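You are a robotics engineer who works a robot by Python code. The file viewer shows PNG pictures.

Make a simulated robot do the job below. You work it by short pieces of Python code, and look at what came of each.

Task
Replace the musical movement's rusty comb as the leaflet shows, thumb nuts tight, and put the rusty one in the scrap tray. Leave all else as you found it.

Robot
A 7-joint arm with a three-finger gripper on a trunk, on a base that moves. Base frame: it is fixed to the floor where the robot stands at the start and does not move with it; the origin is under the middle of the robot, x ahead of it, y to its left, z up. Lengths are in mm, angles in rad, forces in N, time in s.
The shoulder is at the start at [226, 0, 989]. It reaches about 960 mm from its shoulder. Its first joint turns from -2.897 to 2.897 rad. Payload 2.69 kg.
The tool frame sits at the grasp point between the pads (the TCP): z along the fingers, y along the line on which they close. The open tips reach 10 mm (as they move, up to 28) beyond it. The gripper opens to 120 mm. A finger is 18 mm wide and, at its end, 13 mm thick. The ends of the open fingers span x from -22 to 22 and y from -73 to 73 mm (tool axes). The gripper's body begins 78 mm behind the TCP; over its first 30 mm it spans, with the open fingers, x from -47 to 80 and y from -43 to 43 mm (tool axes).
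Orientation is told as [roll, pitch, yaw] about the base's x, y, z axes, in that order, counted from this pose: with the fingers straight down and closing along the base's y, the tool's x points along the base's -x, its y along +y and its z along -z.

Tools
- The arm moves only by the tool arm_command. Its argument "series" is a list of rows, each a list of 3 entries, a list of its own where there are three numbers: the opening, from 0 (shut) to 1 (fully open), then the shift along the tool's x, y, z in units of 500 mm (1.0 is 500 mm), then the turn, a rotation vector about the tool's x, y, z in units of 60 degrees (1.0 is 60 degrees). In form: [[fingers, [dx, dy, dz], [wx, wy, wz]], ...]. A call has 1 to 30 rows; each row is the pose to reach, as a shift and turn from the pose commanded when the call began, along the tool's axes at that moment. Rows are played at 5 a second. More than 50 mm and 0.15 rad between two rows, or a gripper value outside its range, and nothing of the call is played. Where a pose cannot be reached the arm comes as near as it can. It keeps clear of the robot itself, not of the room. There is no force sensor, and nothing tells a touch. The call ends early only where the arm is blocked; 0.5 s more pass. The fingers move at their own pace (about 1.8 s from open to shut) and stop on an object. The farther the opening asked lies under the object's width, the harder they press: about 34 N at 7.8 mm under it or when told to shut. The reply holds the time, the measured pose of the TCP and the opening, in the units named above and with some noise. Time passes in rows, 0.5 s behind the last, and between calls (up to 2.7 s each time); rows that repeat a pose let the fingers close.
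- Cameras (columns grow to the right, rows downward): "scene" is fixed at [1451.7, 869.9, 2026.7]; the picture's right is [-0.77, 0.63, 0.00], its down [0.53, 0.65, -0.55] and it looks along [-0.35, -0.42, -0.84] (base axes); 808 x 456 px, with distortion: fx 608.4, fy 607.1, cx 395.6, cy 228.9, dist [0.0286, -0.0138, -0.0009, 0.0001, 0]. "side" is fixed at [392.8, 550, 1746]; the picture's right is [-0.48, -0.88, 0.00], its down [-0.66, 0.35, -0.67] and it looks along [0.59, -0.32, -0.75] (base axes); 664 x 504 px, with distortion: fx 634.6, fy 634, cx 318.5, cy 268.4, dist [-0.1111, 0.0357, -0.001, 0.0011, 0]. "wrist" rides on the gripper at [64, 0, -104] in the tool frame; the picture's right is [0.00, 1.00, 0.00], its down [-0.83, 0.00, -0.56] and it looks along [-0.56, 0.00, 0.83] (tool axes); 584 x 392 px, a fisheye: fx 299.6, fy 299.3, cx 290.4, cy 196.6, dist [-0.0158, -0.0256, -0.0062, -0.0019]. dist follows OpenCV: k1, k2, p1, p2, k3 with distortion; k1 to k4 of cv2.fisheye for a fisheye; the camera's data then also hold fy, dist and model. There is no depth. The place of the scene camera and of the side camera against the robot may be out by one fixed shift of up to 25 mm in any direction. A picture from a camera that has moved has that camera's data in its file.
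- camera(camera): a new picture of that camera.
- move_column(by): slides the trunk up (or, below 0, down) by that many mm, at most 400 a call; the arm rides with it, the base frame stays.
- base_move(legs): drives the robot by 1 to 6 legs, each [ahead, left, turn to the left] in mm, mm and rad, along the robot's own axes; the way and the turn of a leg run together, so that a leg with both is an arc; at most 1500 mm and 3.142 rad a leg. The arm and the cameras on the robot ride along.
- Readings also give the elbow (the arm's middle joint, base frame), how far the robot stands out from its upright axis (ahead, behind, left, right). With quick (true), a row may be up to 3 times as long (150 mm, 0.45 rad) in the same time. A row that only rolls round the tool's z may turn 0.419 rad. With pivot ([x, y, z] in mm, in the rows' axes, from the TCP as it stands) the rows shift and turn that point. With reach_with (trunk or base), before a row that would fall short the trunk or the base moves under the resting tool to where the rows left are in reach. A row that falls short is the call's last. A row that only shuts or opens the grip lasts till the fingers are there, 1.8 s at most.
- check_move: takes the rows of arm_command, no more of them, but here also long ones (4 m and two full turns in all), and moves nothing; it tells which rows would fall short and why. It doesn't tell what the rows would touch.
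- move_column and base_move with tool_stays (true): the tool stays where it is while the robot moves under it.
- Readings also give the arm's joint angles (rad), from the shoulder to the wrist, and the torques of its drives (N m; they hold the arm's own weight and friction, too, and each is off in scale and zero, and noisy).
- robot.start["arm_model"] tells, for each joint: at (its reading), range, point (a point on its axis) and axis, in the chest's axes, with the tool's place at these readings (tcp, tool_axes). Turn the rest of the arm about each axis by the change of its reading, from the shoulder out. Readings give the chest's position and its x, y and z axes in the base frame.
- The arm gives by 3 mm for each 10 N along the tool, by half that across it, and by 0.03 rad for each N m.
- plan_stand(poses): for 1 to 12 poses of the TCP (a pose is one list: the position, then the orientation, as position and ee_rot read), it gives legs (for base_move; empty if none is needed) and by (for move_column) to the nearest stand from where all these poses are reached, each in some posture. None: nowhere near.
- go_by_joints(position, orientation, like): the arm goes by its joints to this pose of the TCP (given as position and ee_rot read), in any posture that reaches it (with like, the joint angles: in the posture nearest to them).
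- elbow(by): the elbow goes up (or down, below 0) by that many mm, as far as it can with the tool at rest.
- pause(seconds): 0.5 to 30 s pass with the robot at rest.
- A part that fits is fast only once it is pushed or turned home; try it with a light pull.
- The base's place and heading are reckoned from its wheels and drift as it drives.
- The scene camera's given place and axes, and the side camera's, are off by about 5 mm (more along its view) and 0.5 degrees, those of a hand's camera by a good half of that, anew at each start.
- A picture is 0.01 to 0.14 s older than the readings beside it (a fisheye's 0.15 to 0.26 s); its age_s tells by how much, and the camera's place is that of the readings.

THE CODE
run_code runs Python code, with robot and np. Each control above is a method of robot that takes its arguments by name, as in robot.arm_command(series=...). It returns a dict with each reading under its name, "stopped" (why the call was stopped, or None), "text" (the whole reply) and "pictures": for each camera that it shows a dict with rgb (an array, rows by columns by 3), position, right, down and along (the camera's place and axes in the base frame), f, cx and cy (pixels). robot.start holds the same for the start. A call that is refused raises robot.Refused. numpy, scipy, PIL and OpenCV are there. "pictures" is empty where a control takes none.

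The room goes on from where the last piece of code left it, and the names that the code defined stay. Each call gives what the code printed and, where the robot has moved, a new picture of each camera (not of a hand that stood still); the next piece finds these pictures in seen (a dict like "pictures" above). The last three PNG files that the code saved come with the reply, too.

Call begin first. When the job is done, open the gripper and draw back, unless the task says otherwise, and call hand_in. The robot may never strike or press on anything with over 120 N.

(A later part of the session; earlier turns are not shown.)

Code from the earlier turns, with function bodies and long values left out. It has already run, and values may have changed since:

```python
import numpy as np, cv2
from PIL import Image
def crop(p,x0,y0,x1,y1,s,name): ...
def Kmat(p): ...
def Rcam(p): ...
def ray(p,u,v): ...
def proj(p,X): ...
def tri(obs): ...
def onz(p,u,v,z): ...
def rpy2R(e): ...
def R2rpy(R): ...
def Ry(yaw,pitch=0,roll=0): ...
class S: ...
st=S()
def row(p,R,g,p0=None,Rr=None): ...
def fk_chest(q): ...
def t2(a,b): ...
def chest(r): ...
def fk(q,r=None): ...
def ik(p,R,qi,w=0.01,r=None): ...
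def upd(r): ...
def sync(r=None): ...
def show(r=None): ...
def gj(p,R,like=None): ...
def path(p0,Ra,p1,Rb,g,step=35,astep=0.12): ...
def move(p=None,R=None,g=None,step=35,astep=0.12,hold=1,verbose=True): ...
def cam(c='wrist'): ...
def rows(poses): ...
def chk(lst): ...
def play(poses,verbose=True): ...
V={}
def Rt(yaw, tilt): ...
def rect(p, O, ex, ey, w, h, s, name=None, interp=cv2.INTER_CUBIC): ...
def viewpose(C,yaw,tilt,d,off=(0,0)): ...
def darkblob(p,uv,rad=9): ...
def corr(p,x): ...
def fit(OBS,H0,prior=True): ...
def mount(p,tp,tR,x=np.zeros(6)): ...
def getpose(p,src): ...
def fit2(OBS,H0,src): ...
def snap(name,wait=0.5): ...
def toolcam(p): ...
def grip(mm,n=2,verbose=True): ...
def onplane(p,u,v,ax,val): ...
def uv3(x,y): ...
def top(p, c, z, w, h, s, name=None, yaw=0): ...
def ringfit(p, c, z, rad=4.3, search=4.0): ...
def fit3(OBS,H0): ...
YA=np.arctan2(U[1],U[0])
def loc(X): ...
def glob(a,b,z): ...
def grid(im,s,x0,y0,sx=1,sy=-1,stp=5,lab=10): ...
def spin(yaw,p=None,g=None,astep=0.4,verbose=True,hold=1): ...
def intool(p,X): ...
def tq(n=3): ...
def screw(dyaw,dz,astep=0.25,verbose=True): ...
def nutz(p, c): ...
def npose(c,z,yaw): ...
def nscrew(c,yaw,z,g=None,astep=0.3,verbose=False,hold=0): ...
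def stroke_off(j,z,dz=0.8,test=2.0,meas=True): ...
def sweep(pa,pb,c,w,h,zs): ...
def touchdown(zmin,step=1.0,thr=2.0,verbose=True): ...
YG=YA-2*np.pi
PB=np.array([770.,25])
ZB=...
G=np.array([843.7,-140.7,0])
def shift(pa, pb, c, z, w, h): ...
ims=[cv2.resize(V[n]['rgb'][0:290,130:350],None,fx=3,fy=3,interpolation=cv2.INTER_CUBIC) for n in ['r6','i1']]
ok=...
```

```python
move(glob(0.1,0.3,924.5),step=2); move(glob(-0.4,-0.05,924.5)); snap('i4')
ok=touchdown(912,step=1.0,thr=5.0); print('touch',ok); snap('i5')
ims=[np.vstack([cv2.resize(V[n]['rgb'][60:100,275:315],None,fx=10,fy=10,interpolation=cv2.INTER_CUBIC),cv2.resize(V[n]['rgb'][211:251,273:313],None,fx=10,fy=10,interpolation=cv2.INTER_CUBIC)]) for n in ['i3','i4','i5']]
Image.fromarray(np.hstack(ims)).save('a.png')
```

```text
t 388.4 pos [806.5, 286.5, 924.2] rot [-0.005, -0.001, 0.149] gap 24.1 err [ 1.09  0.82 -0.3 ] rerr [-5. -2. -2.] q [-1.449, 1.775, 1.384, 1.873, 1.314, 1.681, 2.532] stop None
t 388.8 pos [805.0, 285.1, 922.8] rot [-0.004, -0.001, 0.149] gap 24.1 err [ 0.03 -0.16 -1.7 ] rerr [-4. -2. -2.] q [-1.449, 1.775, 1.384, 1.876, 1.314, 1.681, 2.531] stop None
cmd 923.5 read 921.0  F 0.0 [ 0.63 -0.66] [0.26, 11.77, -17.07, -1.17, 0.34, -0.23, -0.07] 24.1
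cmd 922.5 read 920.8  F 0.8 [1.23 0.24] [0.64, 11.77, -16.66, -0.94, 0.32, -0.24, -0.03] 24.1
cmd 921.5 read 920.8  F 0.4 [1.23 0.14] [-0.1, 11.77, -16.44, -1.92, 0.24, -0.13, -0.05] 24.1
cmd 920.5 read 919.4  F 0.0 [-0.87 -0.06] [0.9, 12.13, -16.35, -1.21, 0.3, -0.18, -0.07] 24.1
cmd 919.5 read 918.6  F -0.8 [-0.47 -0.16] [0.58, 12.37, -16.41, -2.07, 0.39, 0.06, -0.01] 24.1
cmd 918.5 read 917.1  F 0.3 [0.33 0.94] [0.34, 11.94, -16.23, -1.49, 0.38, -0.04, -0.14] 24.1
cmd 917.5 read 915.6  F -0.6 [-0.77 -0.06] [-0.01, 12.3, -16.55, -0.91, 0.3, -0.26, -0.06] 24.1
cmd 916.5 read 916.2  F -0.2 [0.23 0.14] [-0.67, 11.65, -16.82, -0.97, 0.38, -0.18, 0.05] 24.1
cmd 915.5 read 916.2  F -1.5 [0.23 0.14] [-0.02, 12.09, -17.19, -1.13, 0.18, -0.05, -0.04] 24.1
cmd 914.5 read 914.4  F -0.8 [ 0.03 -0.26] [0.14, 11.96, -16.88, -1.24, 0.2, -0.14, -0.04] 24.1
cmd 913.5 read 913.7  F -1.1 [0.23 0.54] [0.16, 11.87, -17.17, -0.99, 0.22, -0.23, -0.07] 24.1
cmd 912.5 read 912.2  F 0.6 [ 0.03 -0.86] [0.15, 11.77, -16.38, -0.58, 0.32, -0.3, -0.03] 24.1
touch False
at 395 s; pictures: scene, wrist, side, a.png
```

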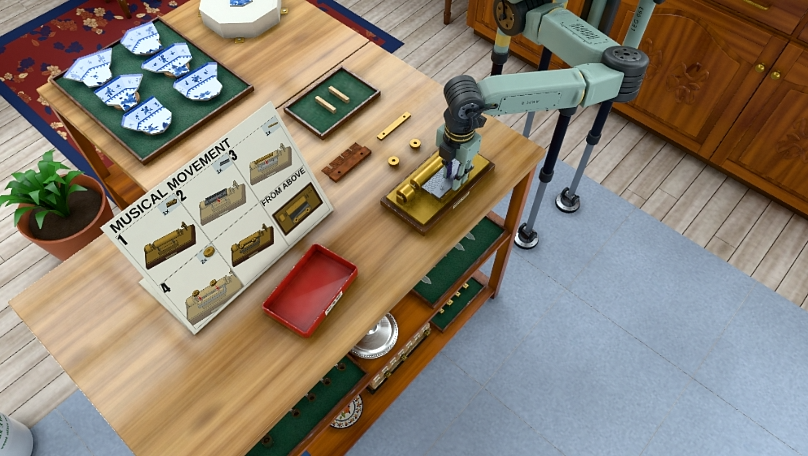

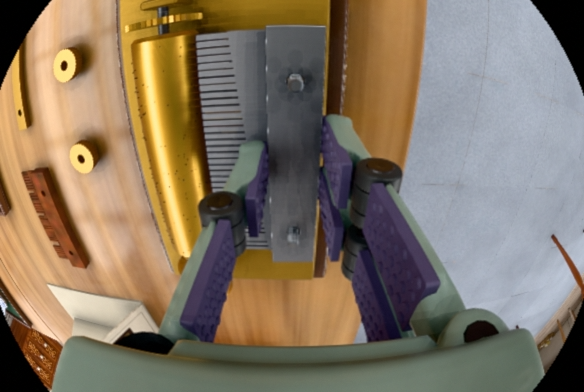

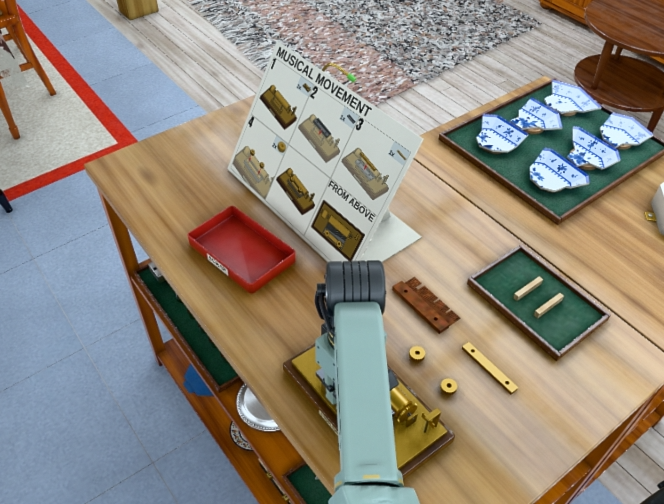

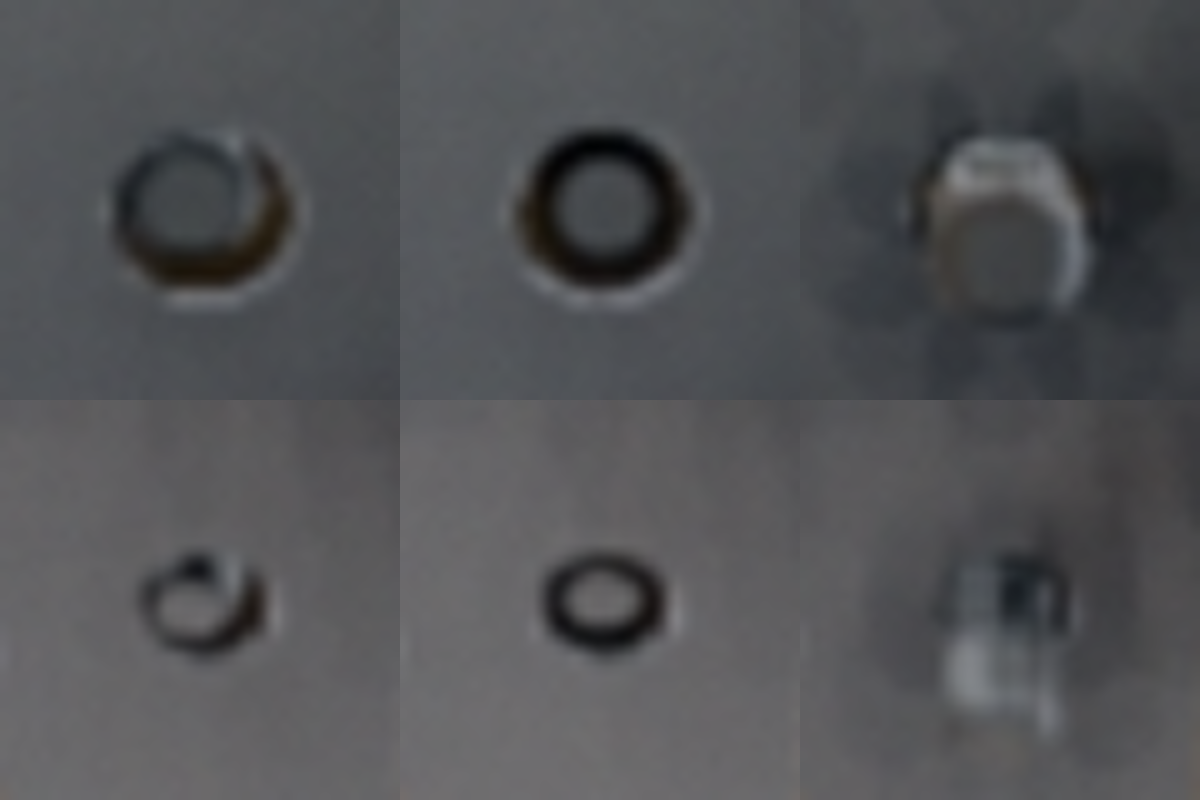

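```python
ok=touchdown(902,step=1.0,thr=7.0); print('touch',ok); snap('i6')
if ok and st.p[2]<905:
    move(glob(-0.4,-0.05,905.3)); grip(31); snap('i7'); move(glob(0,0,935),step=8); snap('i8')
    ims=[cv2.resize(V[n]['rgb'][0:290,190:350],None,fx=3,fy=3,interpolation=cv2.INTER_CUBIC) for n in ['r1','i8']]
    Image.fromarray(np.hstack(ims)).save('a.png')
```

```text
cmd 911.5 read 910.2  F 0.0 [-0.07 -0.36] [-0.02, 12.76, -16.43, -1.28, 0.13, 0.04, -0.02] 24.1
cmd 910.5 read 908.9  F 0.4 [-0.67 -1.26] [-0.11, 11.94, -16.8, -1.26, 0.29, -0.22, -0.02] 24.1
cmd 909.5 read 908.1  F -0.0 [0.33 0.44] [-0.05, 12.0, -16.98, -0.73, 0.3, -0.25, -0.02] 24.1
cmd 908.5 read 908.2  F 0.2 [0.33 0.34] [0.36, 12.09, -16.64, -1.45, 0.27, -0.04, -0.07] 24.1
cmd 907.5 read 906.2  F 1.0 [0.13 0.34] [0.49, 11.13, -16.82, -1.66, 0.21, -0.15, -0.01] 24.1
cmd 906.5 read 905.5  F 0.5 [-1.17 -0.16] [-0.29, 11.93, -16.76, -0.48, 0.29, 0.02, 0.0] 24.1
cmd 905.5 read 904.4  F 2.5 [-1.27 -0.86] [-0.54, 11.22, -16.05, -0.78, 0.26, -0.29, -0.02] 24.1
cmd 904.5 read 904.4  F 3.9 [-1.27 -0.86] [0.53, 11.12, -15.39, -0.56, 0.47, -0.27, -0.06] 24.1
cmd 903.5 read 904.4  F 7.7 [-1.27 -0.86] [0.35, 10.8, -13.3, -1.02, 0.1, 0.16, -0.07] 24.1
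touch True
t 400.4 pos [803.6, 284.4, 904.4] rot [-0.004, -0.003, 0.149] gap 24.1 err [-1.37 -0.86 -0.9 ] rerr [-4. -4. -2.] q [-1.454, 1.752, 1.412, 1.895, 1.346, 1.656, 2.525] stop None
t 401.2 pos [803.6, 284.4, 904.4] rot [-0.004, -0.003, 0.149] gap 30.8 err [-1.37 -0.86 -0.9 ] rerr [-4. -4. -2.] q [-1.454, 1.752, 1.412, 1.895, 1.346, 1.656, 2.525] stop None
t 402.9 pos [804.9, 286.0, 932.5] rot [-0.004, -0.003, 0.149] gap 30.8 err [-0.46  0.63 -2.5 ] rerr [-4. -4. -2.] q [-1.447, 1.787, 1.365, 1.866, 1.3, 1.695, 2.532] stop None
at 403 s; pictures: scene, wrist, side, a.png
```

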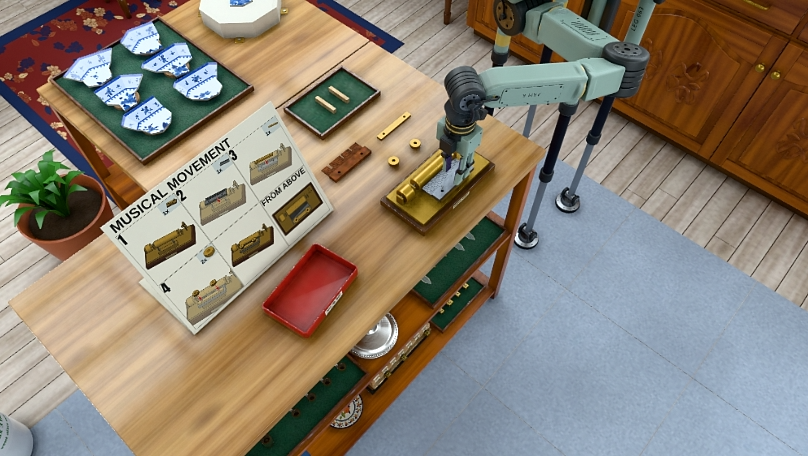

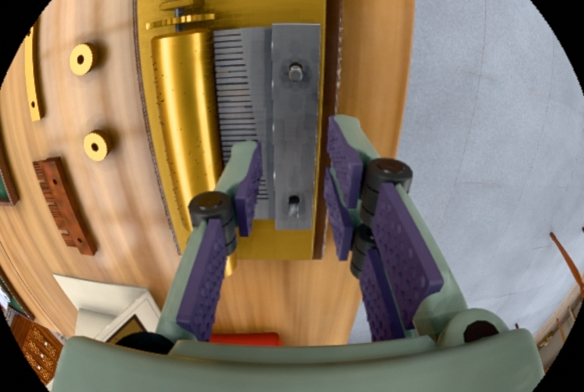

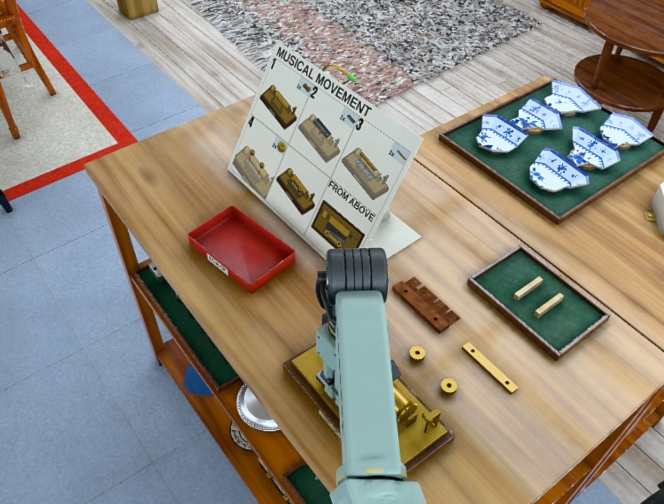

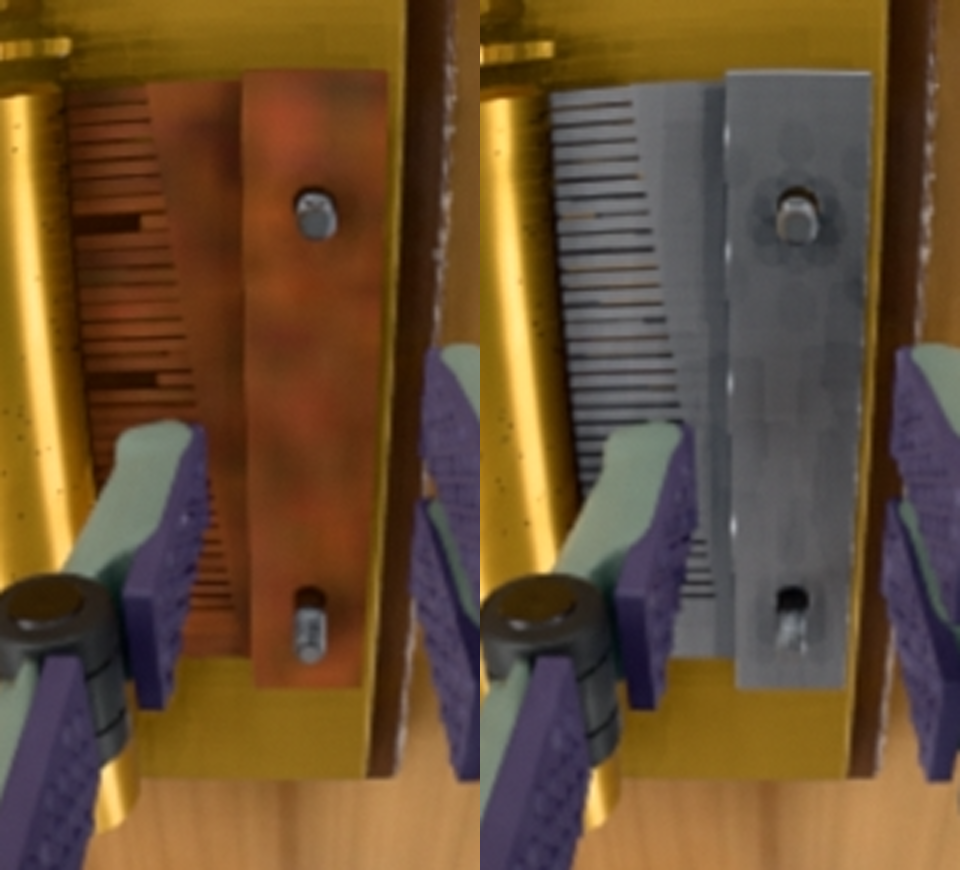

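```python
move(glob(0,0,985)); move([*PB,985]); grip(27,1); move([*PB,875],step=25); move([*PB,ZB+4],step=8); move([*PB,ZB+0.3],step=2); snap('j0')
grip(5,2); move(st.p+[0,0,5],step=2); move(st.p+[0,0,25],step=8); snap('j1')
def imshift(pa,pb,box,s=6,m=5):
    x0,y0,x1,y1=box
    f=lambda p,e: cv2.resize(p['rgb'][y0-e:y1+e,x0-e:x1+e].astype(np.float32).mean(2),None,fx=s,fy=s,interpolation=cv2.INTER_CUBIC)
    M=cv2.matchTemplate(f(pb,m),f(pa,0),cv2.TM_CCOEFF_NORMED); j=np.unravel_index(M.argmax(),M.shape)
    return np.array([j[1]/s-m,j[0]/s-m]),round(float(M.max()),2)
for box in [(283,68,308,94),(283,222,304,243),(272,32,320,48)]: print(imshift(V['k8'],V['j1'],box),imshift(V['k7'],V['j1'],box),imshift(V['k8'],V['j0'],box))
ims=[cv2.resize(V[n]['rgb'][10:290,240:350],None,fx=3.5,fy=3.5,interpolation=cv2.INTER_CUBIC) for n in ['k7','k8','j1']]
Image.fromarray(np.hstack(ims)).save('a.png')
```

```text
t 404.3 pos [805.1, 283.9, 984.3] rot [-0.005, -0.003, 0.149] gap 30.8 err [-0.26 -1.47 -0.7 ] rerr [-4. -4. -2.] q [-1.436, 1.847, 1.29, 1.803, 1.229, 1.765, 2.55] stop None
t 406.5 pos [769.2, 25.4, 985.2] rot [-0.004, -0.003, 0.149] gap 30.8 err [-0.8  0.4  0.2] rerr [-4. -4. -2.] q [-1.037, 1.951, 1.239, 2.087, 1.079, 1.646, 1.857] stop None
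t 407.1 pos [769.2, 25.3, 985.2] rot [-0.004, -0.003, 0.149] gap 26.8 err [-0.8  0.3  0.2] rerr [-4. -4. -2.] q [-1.037, 1.951, 1.239, 2.087, 1.079, 1.646, 1.857] stop None
t 408.8 pos [769.9, 24.1, 874.0] rot [-0.004, -0.003, 0.149] gap 26.8 err [-0.1 -0.9 -1. ] rerr [-4. -4. -2.] q [-1.019, 1.831, 1.468, 2.206, 1.302, 1.494, 1.799] stop None
t 409.7 pos [769.4, 23.8, 852.5] rot [-0.004, -0.003, 0.149] gap 26.8 err [-0.6 -1.2 -1. ] rerr [-4. -4. -2.] q [-1.012, 1.806, 1.517, 2.22, 1.351, 1.468, 1.789] stop None
t 410.4 pos [769.3, 25.4, 850.2] rot [-0.004, -0.003, 0.149] gap 26.8 err [-0.7  0.4  0.4] rerr [-4. -4. -2.] q [-1.011, 1.803, 1.527, 2.222, 1.36, 1.463, 1.787] stop None
t 412.3 pos [769.2, 25.4, 850.4] rot [-0.004, -0.003, 0.149] gap 16.1 err [-0.8  0.4  0.6] rerr [-4. -4. -2.] q [-1.011, 1.803, 1.527, 2.222, 1.36, 1.463, 1.787] stop None
t 413.2 pos [769.8, 24.6, 853.9] rot [-0.004, -0.003, 0.149] gap 16.1 err [-0.2 -0.4 -0.9] rerr [-4. -4. -2.] q [-1.014, 1.806, 1.517, 2.218, 1.349, 1.468, 1.791] stop None
t 414.4 pos [770.6, 26.0, 878.8] rot [-0.004, -0.003, 0.149] gap 16.1 err [ 0.6  1.  -1. ] rerr [-4. -4. -2.] q [-1.023, 1.833, 1.456, 2.204, 1.293, 1.501, 1.805] stop None
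(array([-5.,  5.]), -0.16) (array([-5., -5.]), 0.0) (array([0.33, 0.83]), 0.98)
(array([0.  , 0.33]), 0.89) (array([-0.17,  0.17]), 0.94) (array([0.33, 0.17]), 0.98)
(array([-0.83, -0.17]), 0.84) (array([-0.5 , -0.17]), 0.56) (array([0.17, 0.5 ]), 0.97)
at 415 s; pictures: scene, wrist, side, a.png
```

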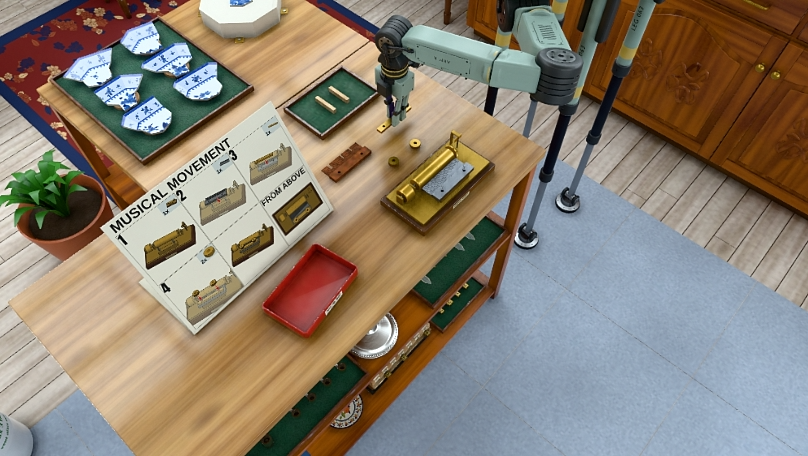

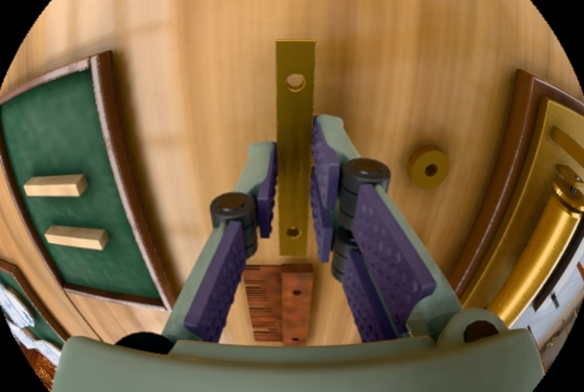

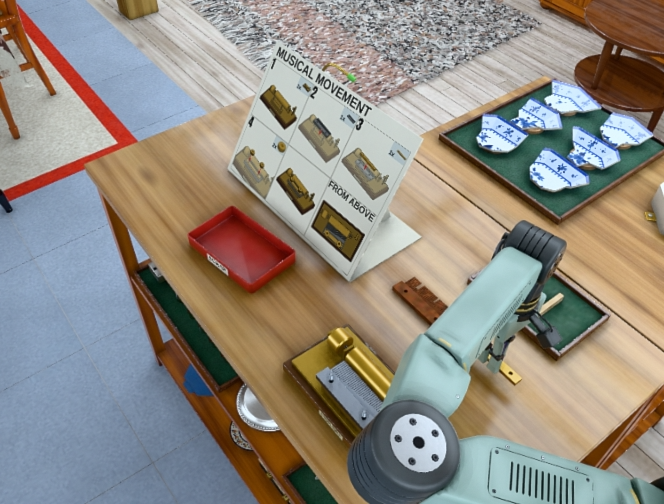

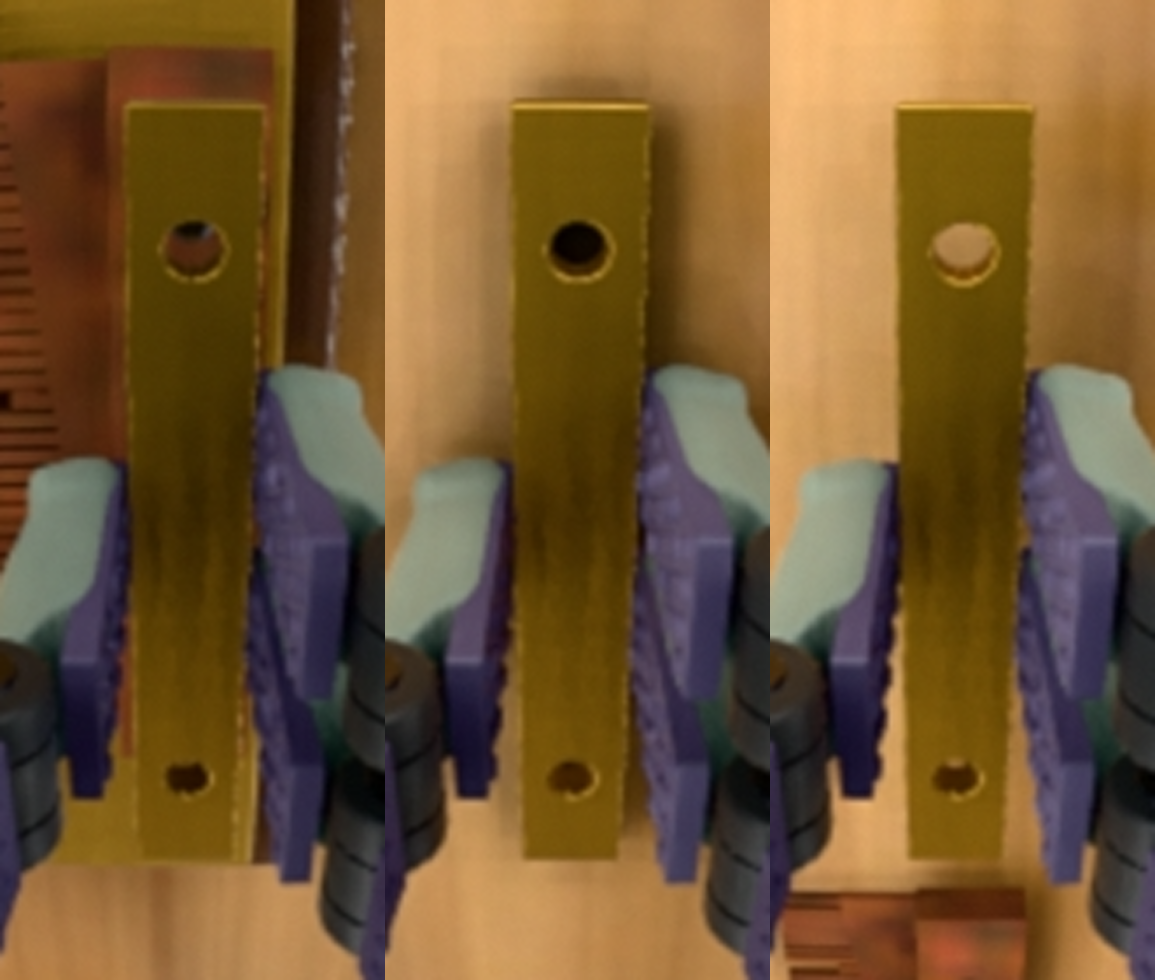

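```python
move([*PB,985],step=25); move(glob(0,0,985),step=25); move(glob(-0.25,0,938.3),step=10); snap('j2')
print(shift(V['k7'],V['j2'],glob(-70,-59,0),885,26,36))
move(glob(-0.25,0,935),step=2)
ok=touchdown(924,step=1.0,thr=4.0); print('touch',ok); snap('j3')
def holes(ns):
    ims=[np.vstack([cv2.resize(V[n]['rgb'][60:100,275:315],None,fx=10,fy=10,interpolation=cv2.INTER_CUBIC),cv2.resize(V[n]['rgb'][211:251,273:313],None,fx=10,fy=10,interpolation=cv2.INTER_CUBIC)]) for n in ns]
    Image.fromarray(np.hstack(ims)).save('a.png')
holes(['j2','j3'])
```

```text
t 416.5 pos [769.6, 24.9, 984.6] rot [-0.004, -0.003, 0.149] gap 16.1 err [-0.4 -0.1 -0.4] rerr [-4. -4. -2.] q [-1.035, 1.951, 1.239, 2.086, 1.079, 1.648, 1.857] stop None
t 419.2 pos [804.2, 285.9, 984.4] rot [-0.004, -0.003, 0.149] gap 16.1 err [-1.16  0.53 -0.6 ] rerr [-4. -4. -2.] q [-1.435, 1.841, 1.288, 1.805, 1.234, 1.768, 2.55] stop None
t 420.6 pos [805.6, 286.0, 936.6] rot [-0.004, -0.003, 0.149] gap 16.1 err [ 0.49  0.67 -1.7 ] rerr [-4. -4. -2.] q [-1.445, 1.78, 1.354, 1.861, 1.304, 1.709, 2.532] stop None
(array([-0.17, -0.33]), 0.93)
t 421.8 pos [805.1, 285.2, 933.9] rot [-0.004, -0.003, 0.149] gap 16.1 err [-0.01 -0.13 -1.1 ] rerr [-4. -4. -2.] q [-1.445, 1.777, 1.36, 1.866, 1.307, 1.705, 2.531] stop None
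cmd 934.0 read 933.7  F 0.0 [ 0.09 -0.13] [0.04, 11.73, -14.81, -1.19, 0.34, -0.22, 0.02] 16.1
cmd 933.0 read 931.1  F -0.6 [-0.21 -0.03] [0.12, 10.91, -15.7, -1.23, 0.25, -0.17, -0.07] 16.1
cmd 932.0 read 930.5  F -1.0 [0.29 0.47] [0.46, 11.4, -15.86, -0.95, 0.3, -0.21, -0.09] 16.1
cmd 931.0 read 930.5  F 0.8 [0.29 0.47] [-0.19, 10.92, -15.34, -0.7, 0.32, -0.22, -0.1] 16.1
cmd 930.0 read 928.1  F -0.3 [0.19 0.77] [0.71, 11.62, -15.28, -1.57, 0.43, 0.06, -0.08] 16.1
cmd 929.0 read 927.9  F 0.9 [0.29 0.77] [0.13, 11.32, -14.94, -0.95, 0.37, -0.2, -0.07] 16.1
cmd 928.0 read 926.4  F -0.0 [-0.31  0.27] [-0.61, 11.72, -15.24, -0.62, 0.32, -0.19, -0.1] 16.1
cmd 927.0 read 926.4  F 1.2 [-0.31  0.17] [0.18, 11.22, -14.82, -0.83, 0.38, -0.17, -0.14] 16.1
cmd 926.0 read 924.1  F -0.5 [-0.81 -0.13] [0.05, 11.47, -15.58, -1.04, 0.25, -0.18, 0.02] 16.1
cmd 925.0 read 924.0  F 0.3 [-0.81 -0.13] [-0.18, 11.18, -15.48, -0.4, 0.45, -0.21, -0.05] 16.1
cmd 924.0 read 922.6  F -0.1 [-0.01 -0.23] [-0.1, 11.26, -15.64, -0.46, 0.34, -0.13, -0.04] 16.1
touch False
at 427 s; pictures: scene, wrist, side, a.png
```

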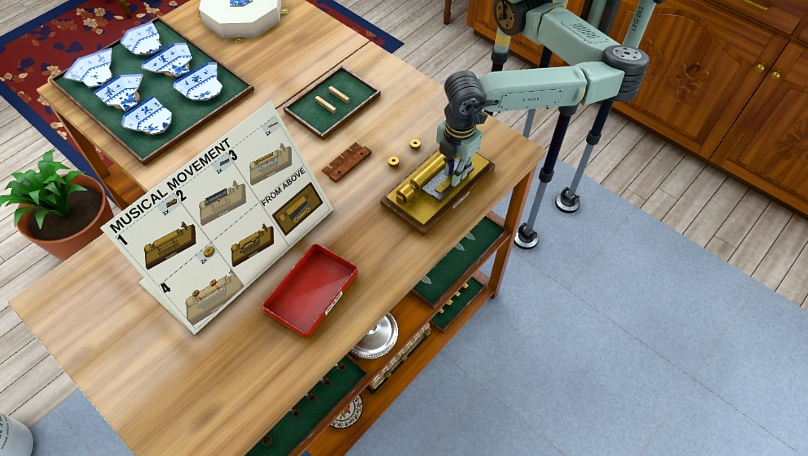

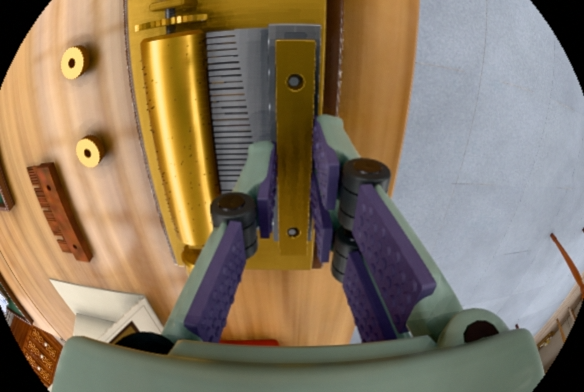

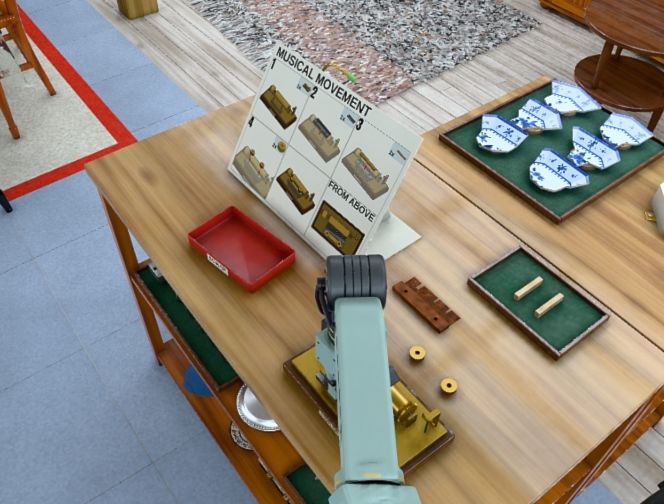

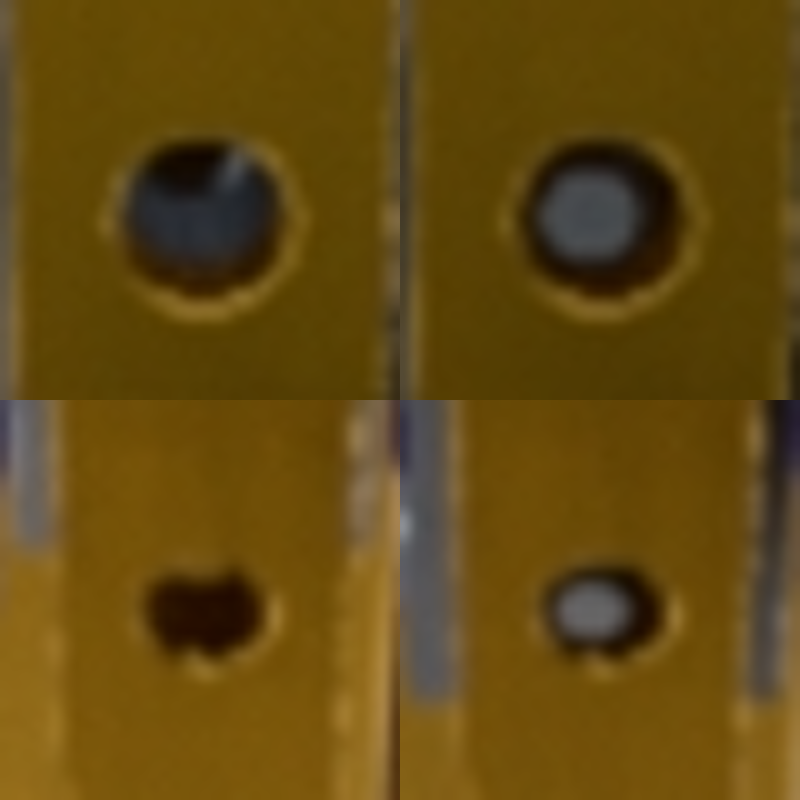

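```python
move(glob(-0.3,-0.5,924)); snap('j4')
ok=touchdown(910,step=1.0,thr=5.0); print('touch',ok); snap('j5')
holes(['j3','j4','j5'])
if ok and st.p[2]<913:
    move(st.p*[1,1,0]+[0,0,913.2]); grip(24); move(glob(0,0,938),step=8); snap('j6')
    crop(V['j6'],180,0,400,300,3,'b.png')
```

```text
t 427.8 pos [804.6, 284.4, 922.0] rot [-0.004, -0.003, 0.149] gap 16.1 err [-0.54 -0.43 -2.  ] rerr [-4. -4. -2.] q [-1.447, 1.763, 1.377, 1.88, 1.325, 1.691, 2.525] stop None
cmd 923.0 read 921.1  F 0.0 [-0.44 -0.13] [0.03, 11.45, -15.86, -0.35, 0.26, -0.2, -0.11] 16.1
cmd 922.0 read 921.0  F 1.1 [-0.54 -0.13] [0.33, 11.34, -15.26, -0.43, 0.36, -0.17, 0.0] 16.1
cmd 921.0 read 918.2  F -0.3 [ 0.96 -0.93] [0.52, 11.35, -15.65, -1.02, 0.29, -0.26, -0.07] 16.1
cmd 920.0 read 918.1  F 1.4 [ 0.86 -0.93] [0.05, 10.66, -15.31, -1.11, 0.26, -0.27, 0.03] 16.1
cmd 919.0 read 917.7  F 1.1 [ 0.96 -0.93] [0.31, 11.22, -15.01, -1.46, 0.33, -0.24, -0.01] 16.1
cmd 918.0 read 917.6  F 3.1 [ 0.16 -0.93] [-0.15, 10.98, -14.16, -0.69, 0.2, -0.16, 0.06] 16.1
cmd 917.0 read 917.6  F 7.1 [ 0.16 -0.93] [0.92, 10.19, -12.28, -1.27, 0.16, 0.07, -0.03] 16.1
touch True
at 432 s; pictures: scene, wrist, side, a.png
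```

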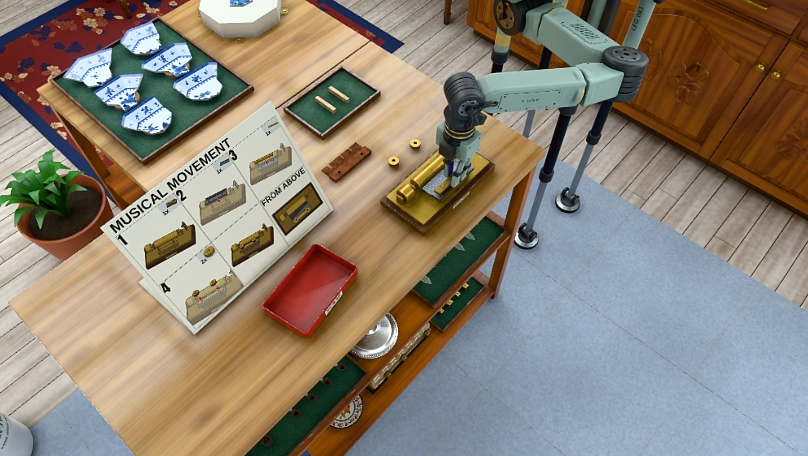

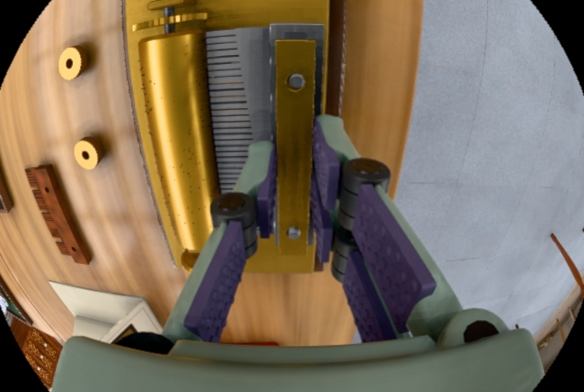

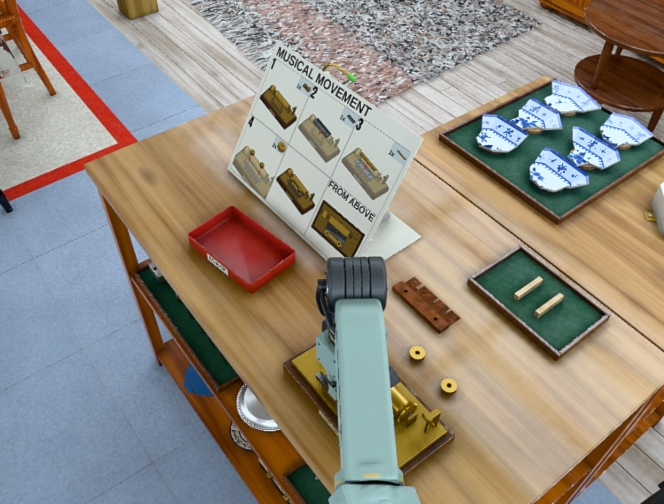

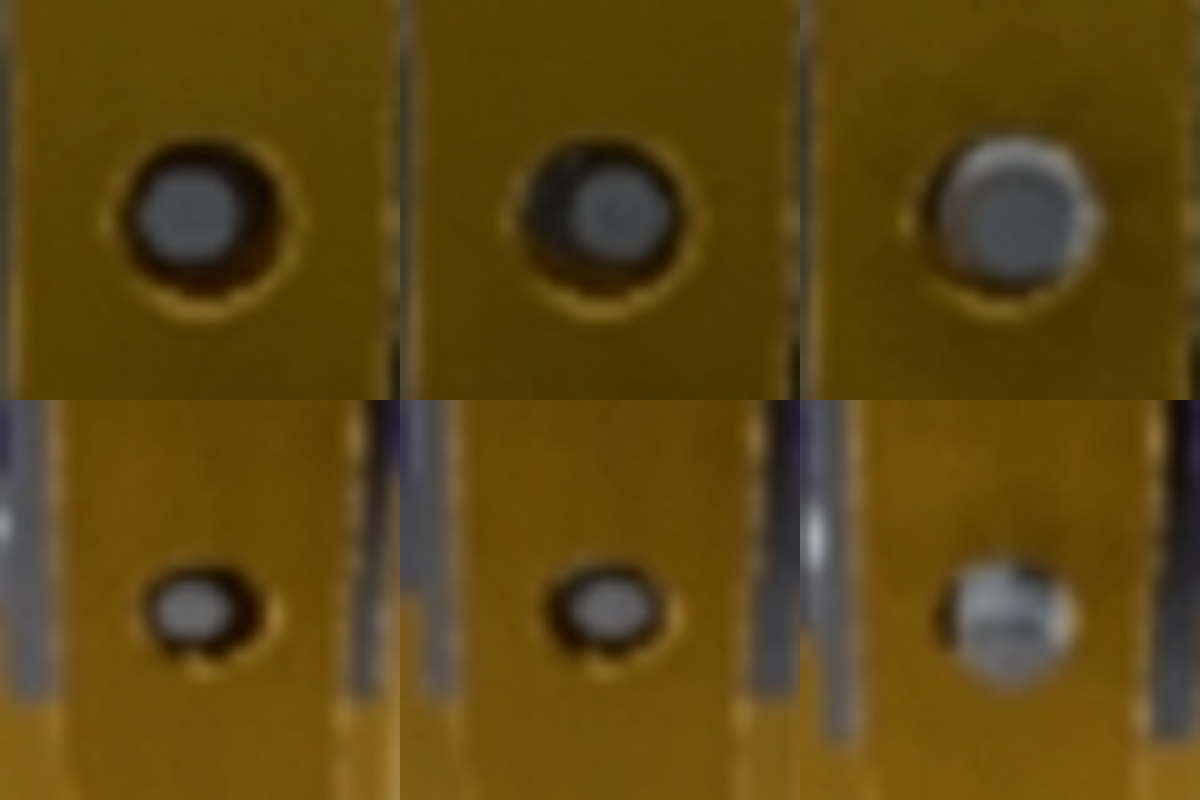

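```python
move(glob(-0.3,-0.5,921),step=2); move(glob(-0.3,-0.2,923)); snap('j7')
holes(['j3','j4','j7'])
```

```text
t 432.2 pos [804.4, 283.8, 920.9] rot [-0.004, -0.001, 0.149] gap 16.1 err [-0.74 -1.03 -0.1 ] rerr [-4. -2. -2.] q [-1.449, 1.77, 1.391, 1.881, 1.323, 1.676, 2.527] stop None
t 432.9 pos [804.0, 285.3, 922.0] rot [-0.004, -0.003, 0.149] gap 16.1 err [-1.09  0.17 -1.  ] rerr [-4. -4. -2.] q [-1.449, 1.772, 1.386, 1.88, 1.319, 1.679, 2.529] stop None
at 433 s; pictures: scene, wrist, side, a.png
```

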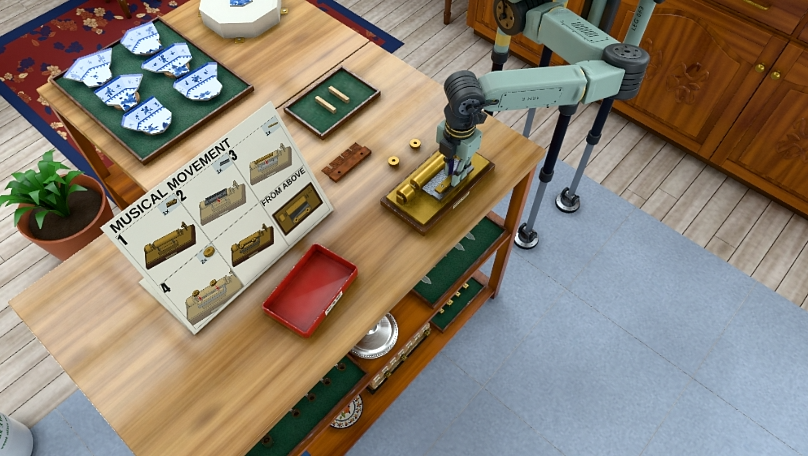

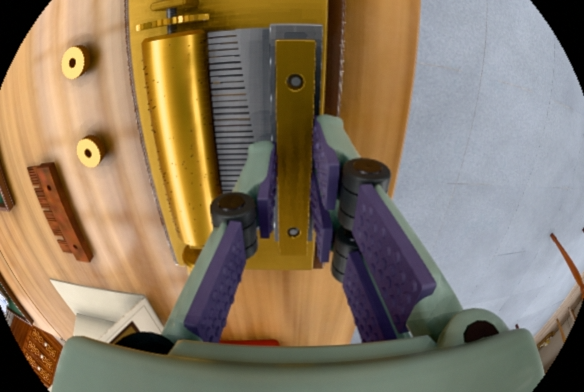

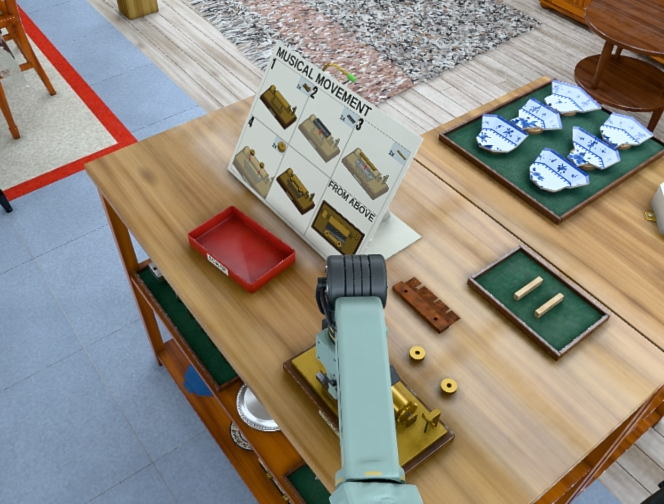

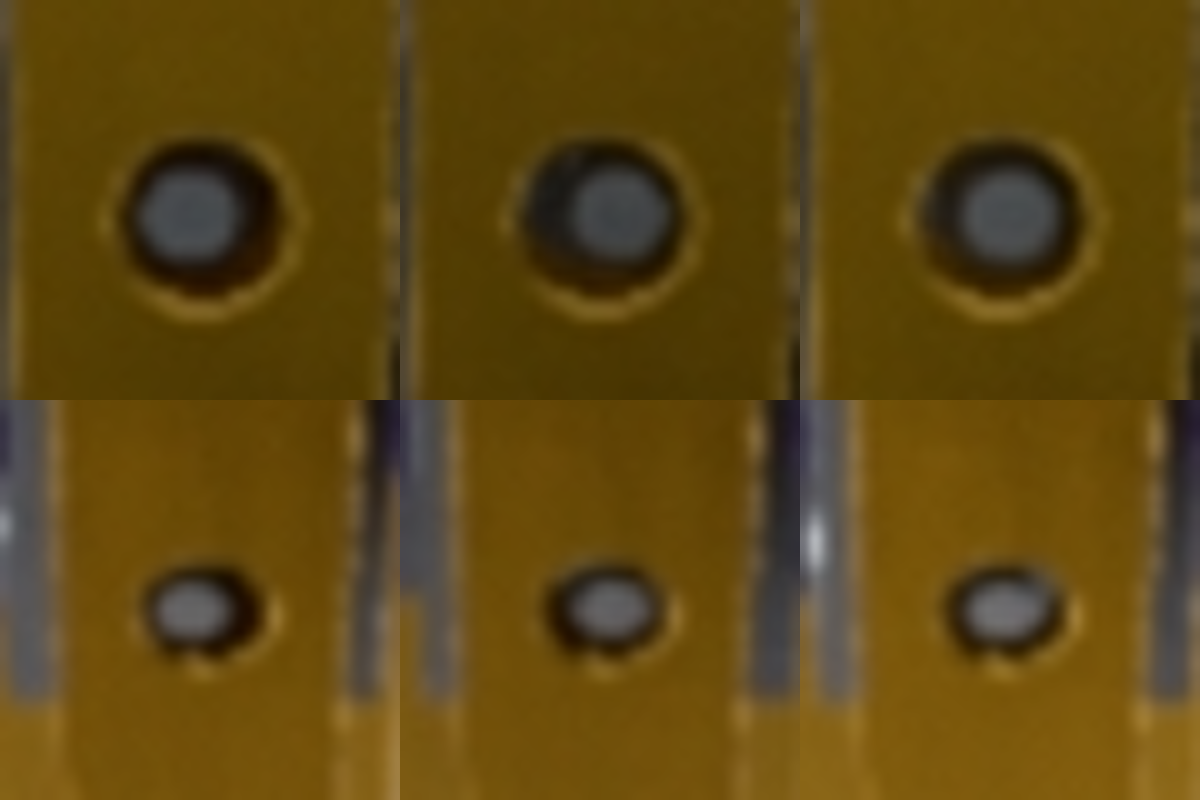

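```python
move(glob(-0.3,-0.15,922))
ok=touchdown(910,step=1.0,thr=5.0); print('touch',ok); snap('j5')
holes(['j7','j5'])
if ok and st.p[2]<913:
    move(st.p*[1,1,0]+[0,0,913.2]); grip(24); move(glob(0,0,938),step=8); snap('j6')
    crop(V['j6'],180,0,400,300,3,'b.png')
```

```text
t 433.9 pos [805.0, 285.1, 920.3] rot [-0.004, -0.003, 0.149] gap 16.1 err [-0.08 -0.08 -1.7 ] rerr [-4. -4. -2.] q [-1.449, 1.77, 1.389, 1.881, 1.323, 1.676, 2.529] stop None
cmd 921.0 read 920.2  F 0.0 [-0.08 -0.08] [0.57, 11.21, -14.89, -0.8, 0.29, -0.29, -0.04] 16.1
cmd 920.0 read 918.7  F -1.2 [ 0.22 -0.28] [0.29, 11.11, -15.71, -0.64, 0.32, -0.16, -0.05] 16.1
cmd 919.0 read 918.2  F -0.6 [ 0.32 -0.28] [-0.37, 11.16, -15.51, -1.4, 0.44, -0.3, -0.04] 16.1
cmd 918.0 read 918.2  F 4.6 [ 0.32 -0.28] [0.58, 10.19, -13.69, -0.82, 0.35, -0.09, -0.05] 16.1
cmd 917.0 read 918.2  F 5.8 [ 0.32 -0.28] [0.65, 10.64, -12.62, -0.85, 0.23, -0.07, 0.0] 16.1
touch True
at 437 s; pictures: scene, wrist, side, a.png
```

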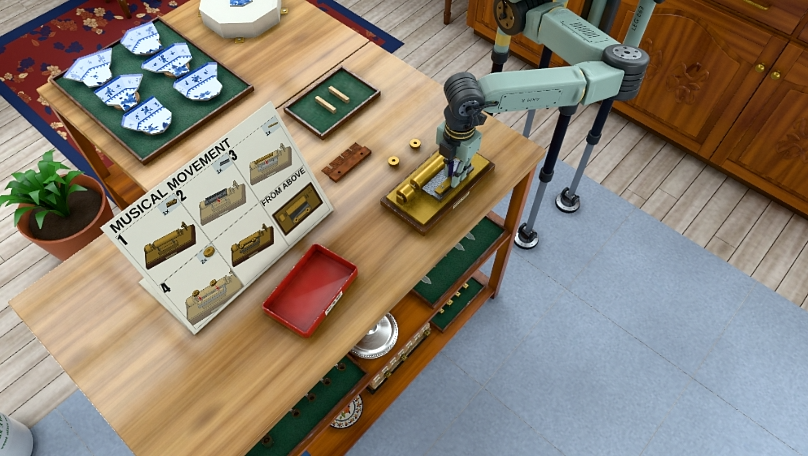

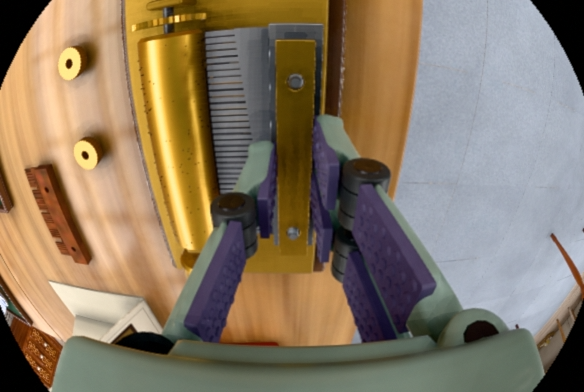

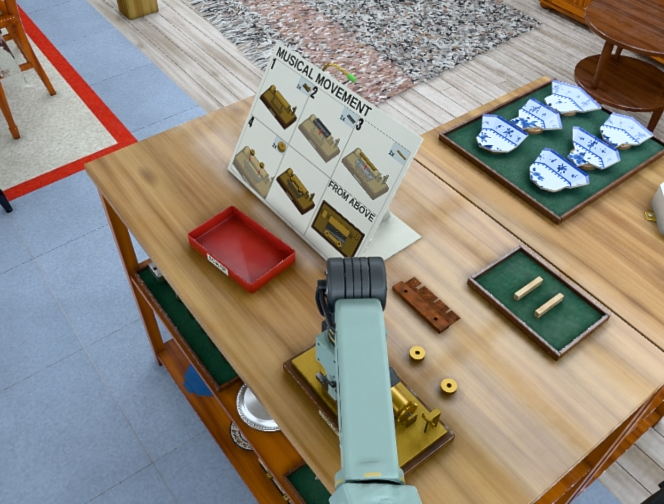

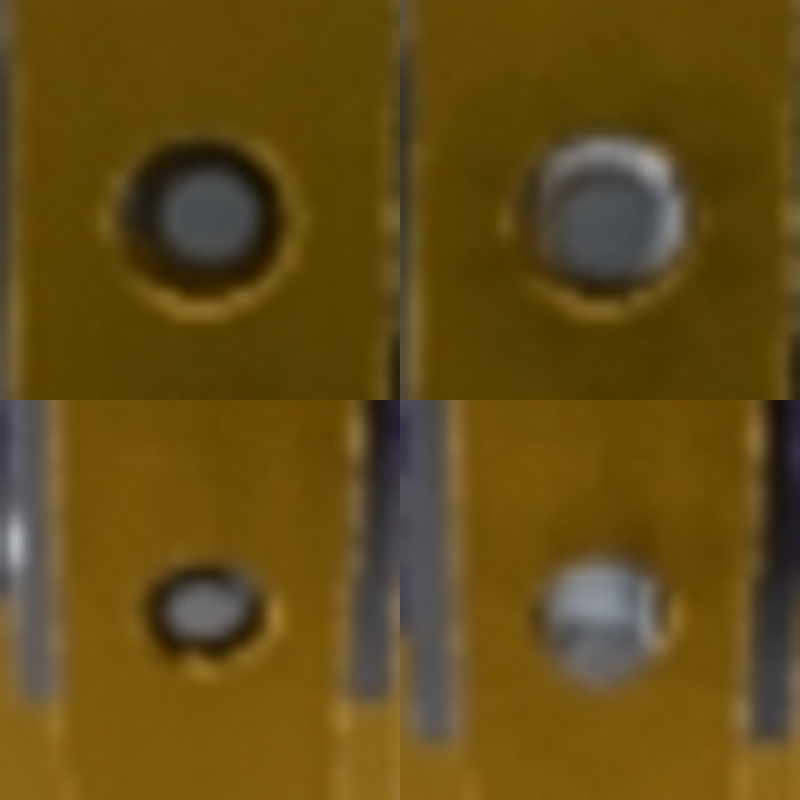

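```python
move(glob(-0.3,-0.15,921),step=2); move(glob(-0.8,-0.15,922.5)); snap('j8')
ok=touchdown(910,step=1.0,thr=5.0); print('touch',ok); snap('j5')
holes(['j7','j8','j5'])
if ok and st.p[2]<913:
    move(st.p*[1,1,0]+[0,0,913.2]); grip(24); move(glob(0,0,938),step=8); snap('j6')
    crop(V['j6'],180,0,400,300,3,'b.png')
```

```text
t 437.2 pos [804.8, 284.8, 919.0] rot [-0.004, -0.003, 0.149] gap 16.1 err [-0.28 -0.38 -2.  ] rerr [-4. -4. -2.] q [-1.449, 1.768, 1.391, 1.88, 1.325, 1.676, 2.529] stop None
t 437.7 pos [805.3, 283.4, 921.7] rot [-0.004, -0.003, 0.149] gap 16.1 err [ 0.71 -1.7  -0.8 ] rerr [-4. -4. -2.] q [-1.45, 1.77, 1.388, 1.881, 1.321, 1.677, 2.527] stop None
cmd 921.5 read 920.9  F 0.0 [-0.29  0.7 ] [0.68, 11.52, -15.72, -1.57, 0.28, 0.06, -0.03] 16.1
cmd 920.5 read 918.1  F 0.7 [-0.39  0.1 ] [0.23, 11.02, -15.82, -0.86, 0.32, -0.21, -0.06] 16.1
cmd 919.5 read 918.1  F 0.6 [-0.39 -0.  ] [0.42, 10.98, -15.62, -1.12, 0.32, -0.26, -0.1] 16.1
cmd 918.5 read 917.4  F -0.2 [-0.79  0.4 ] [-0.03, 11.36, -15.72, -0.73, 0.29, -0.24, -0.04] 16.1
cmd 917.5 read 917.4  F 0.9 [-0.79  0.3 ] [0.58, 11.39, -14.98, -0.92, 0.32, -0.22, -0.03] 16.1
cmd 916.5 read 914.6  F -0.2 [-0.29  0.6 ] [-0.04, 11.41, -15.73, -0.52, 0.29, -0.19, -0.09] 16.1
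cmd 915.5 read 914.6  F 1.1 [-0.29  0.6 ] [0.3, 11.08, -15.09, -1.1, 0.39, -0.16, -0.03] 16.1
cmd 914.5 read 911.9  F -0.2 [0.41 0.3 ] [0.03, 11.3, -15.73, -0.99, 0.38, -0.17, -0.01] 16.1
cmd 913.5 read 911.9  F 1.3 [0.41 0.3 ] [0.72, 11.16, -15.08, -0.48, 0.4, -0.12, 0.02] 16.1
cmd 912.5 read 912.3  F 3.3 [-1.79 -0.3 ] [0.54, 11.2, -13.81, -0.87, 0.27, -0.02, -0.03] 16.1
cmd 911.5 read 912.3  F 3.6 [-1.89 -0.3 ] [0.71, 10.84, -13.7, -1.69, 0.2, -0.1, -0.08] 16.1
cmd 910.5 read 912.3  F 6.3 [-1.89 -0.3 ] [0.02, 10.04, -13.01, -0.11, 0.32, -0.41, -0.07] 16.1
touch True
t 444.9 pos [802.6, 284.8, 912.3] rot [-0.004, -0.003, 0.149] gap 16.1 err [-1.99 -0.3  -0.9 ] rerr [-4. -4. -2.] q [-1.452, 1.759, 1.401, 1.89, 1.337, 1.667, 2.527] stop None
t 445.7 pos [802.6, 284.8, 912.3] rot [-0.004, -0.003, 0.149] gap 23.7 err [-1.99 -0.3  -0.9 ] rerr [-4. -4. -2.] q [-1.452, 1.759, 1.401, 1.89, 1.337, 1.665, 2.527] stop None
t 447.1 pos [804.2, 285.4, 937.0] rot [-0.004, -0.003, 0.149] gap 23.7 err [-1.16  0.03 -1.  ] rerr [-4. -4. -2.] q [-1.447, 1.789, 1.363, 1.864, 1.299, 1.698, 2.534] stop None
at 448 s; pictures: scene, wrist, side, a.png, b.png
```

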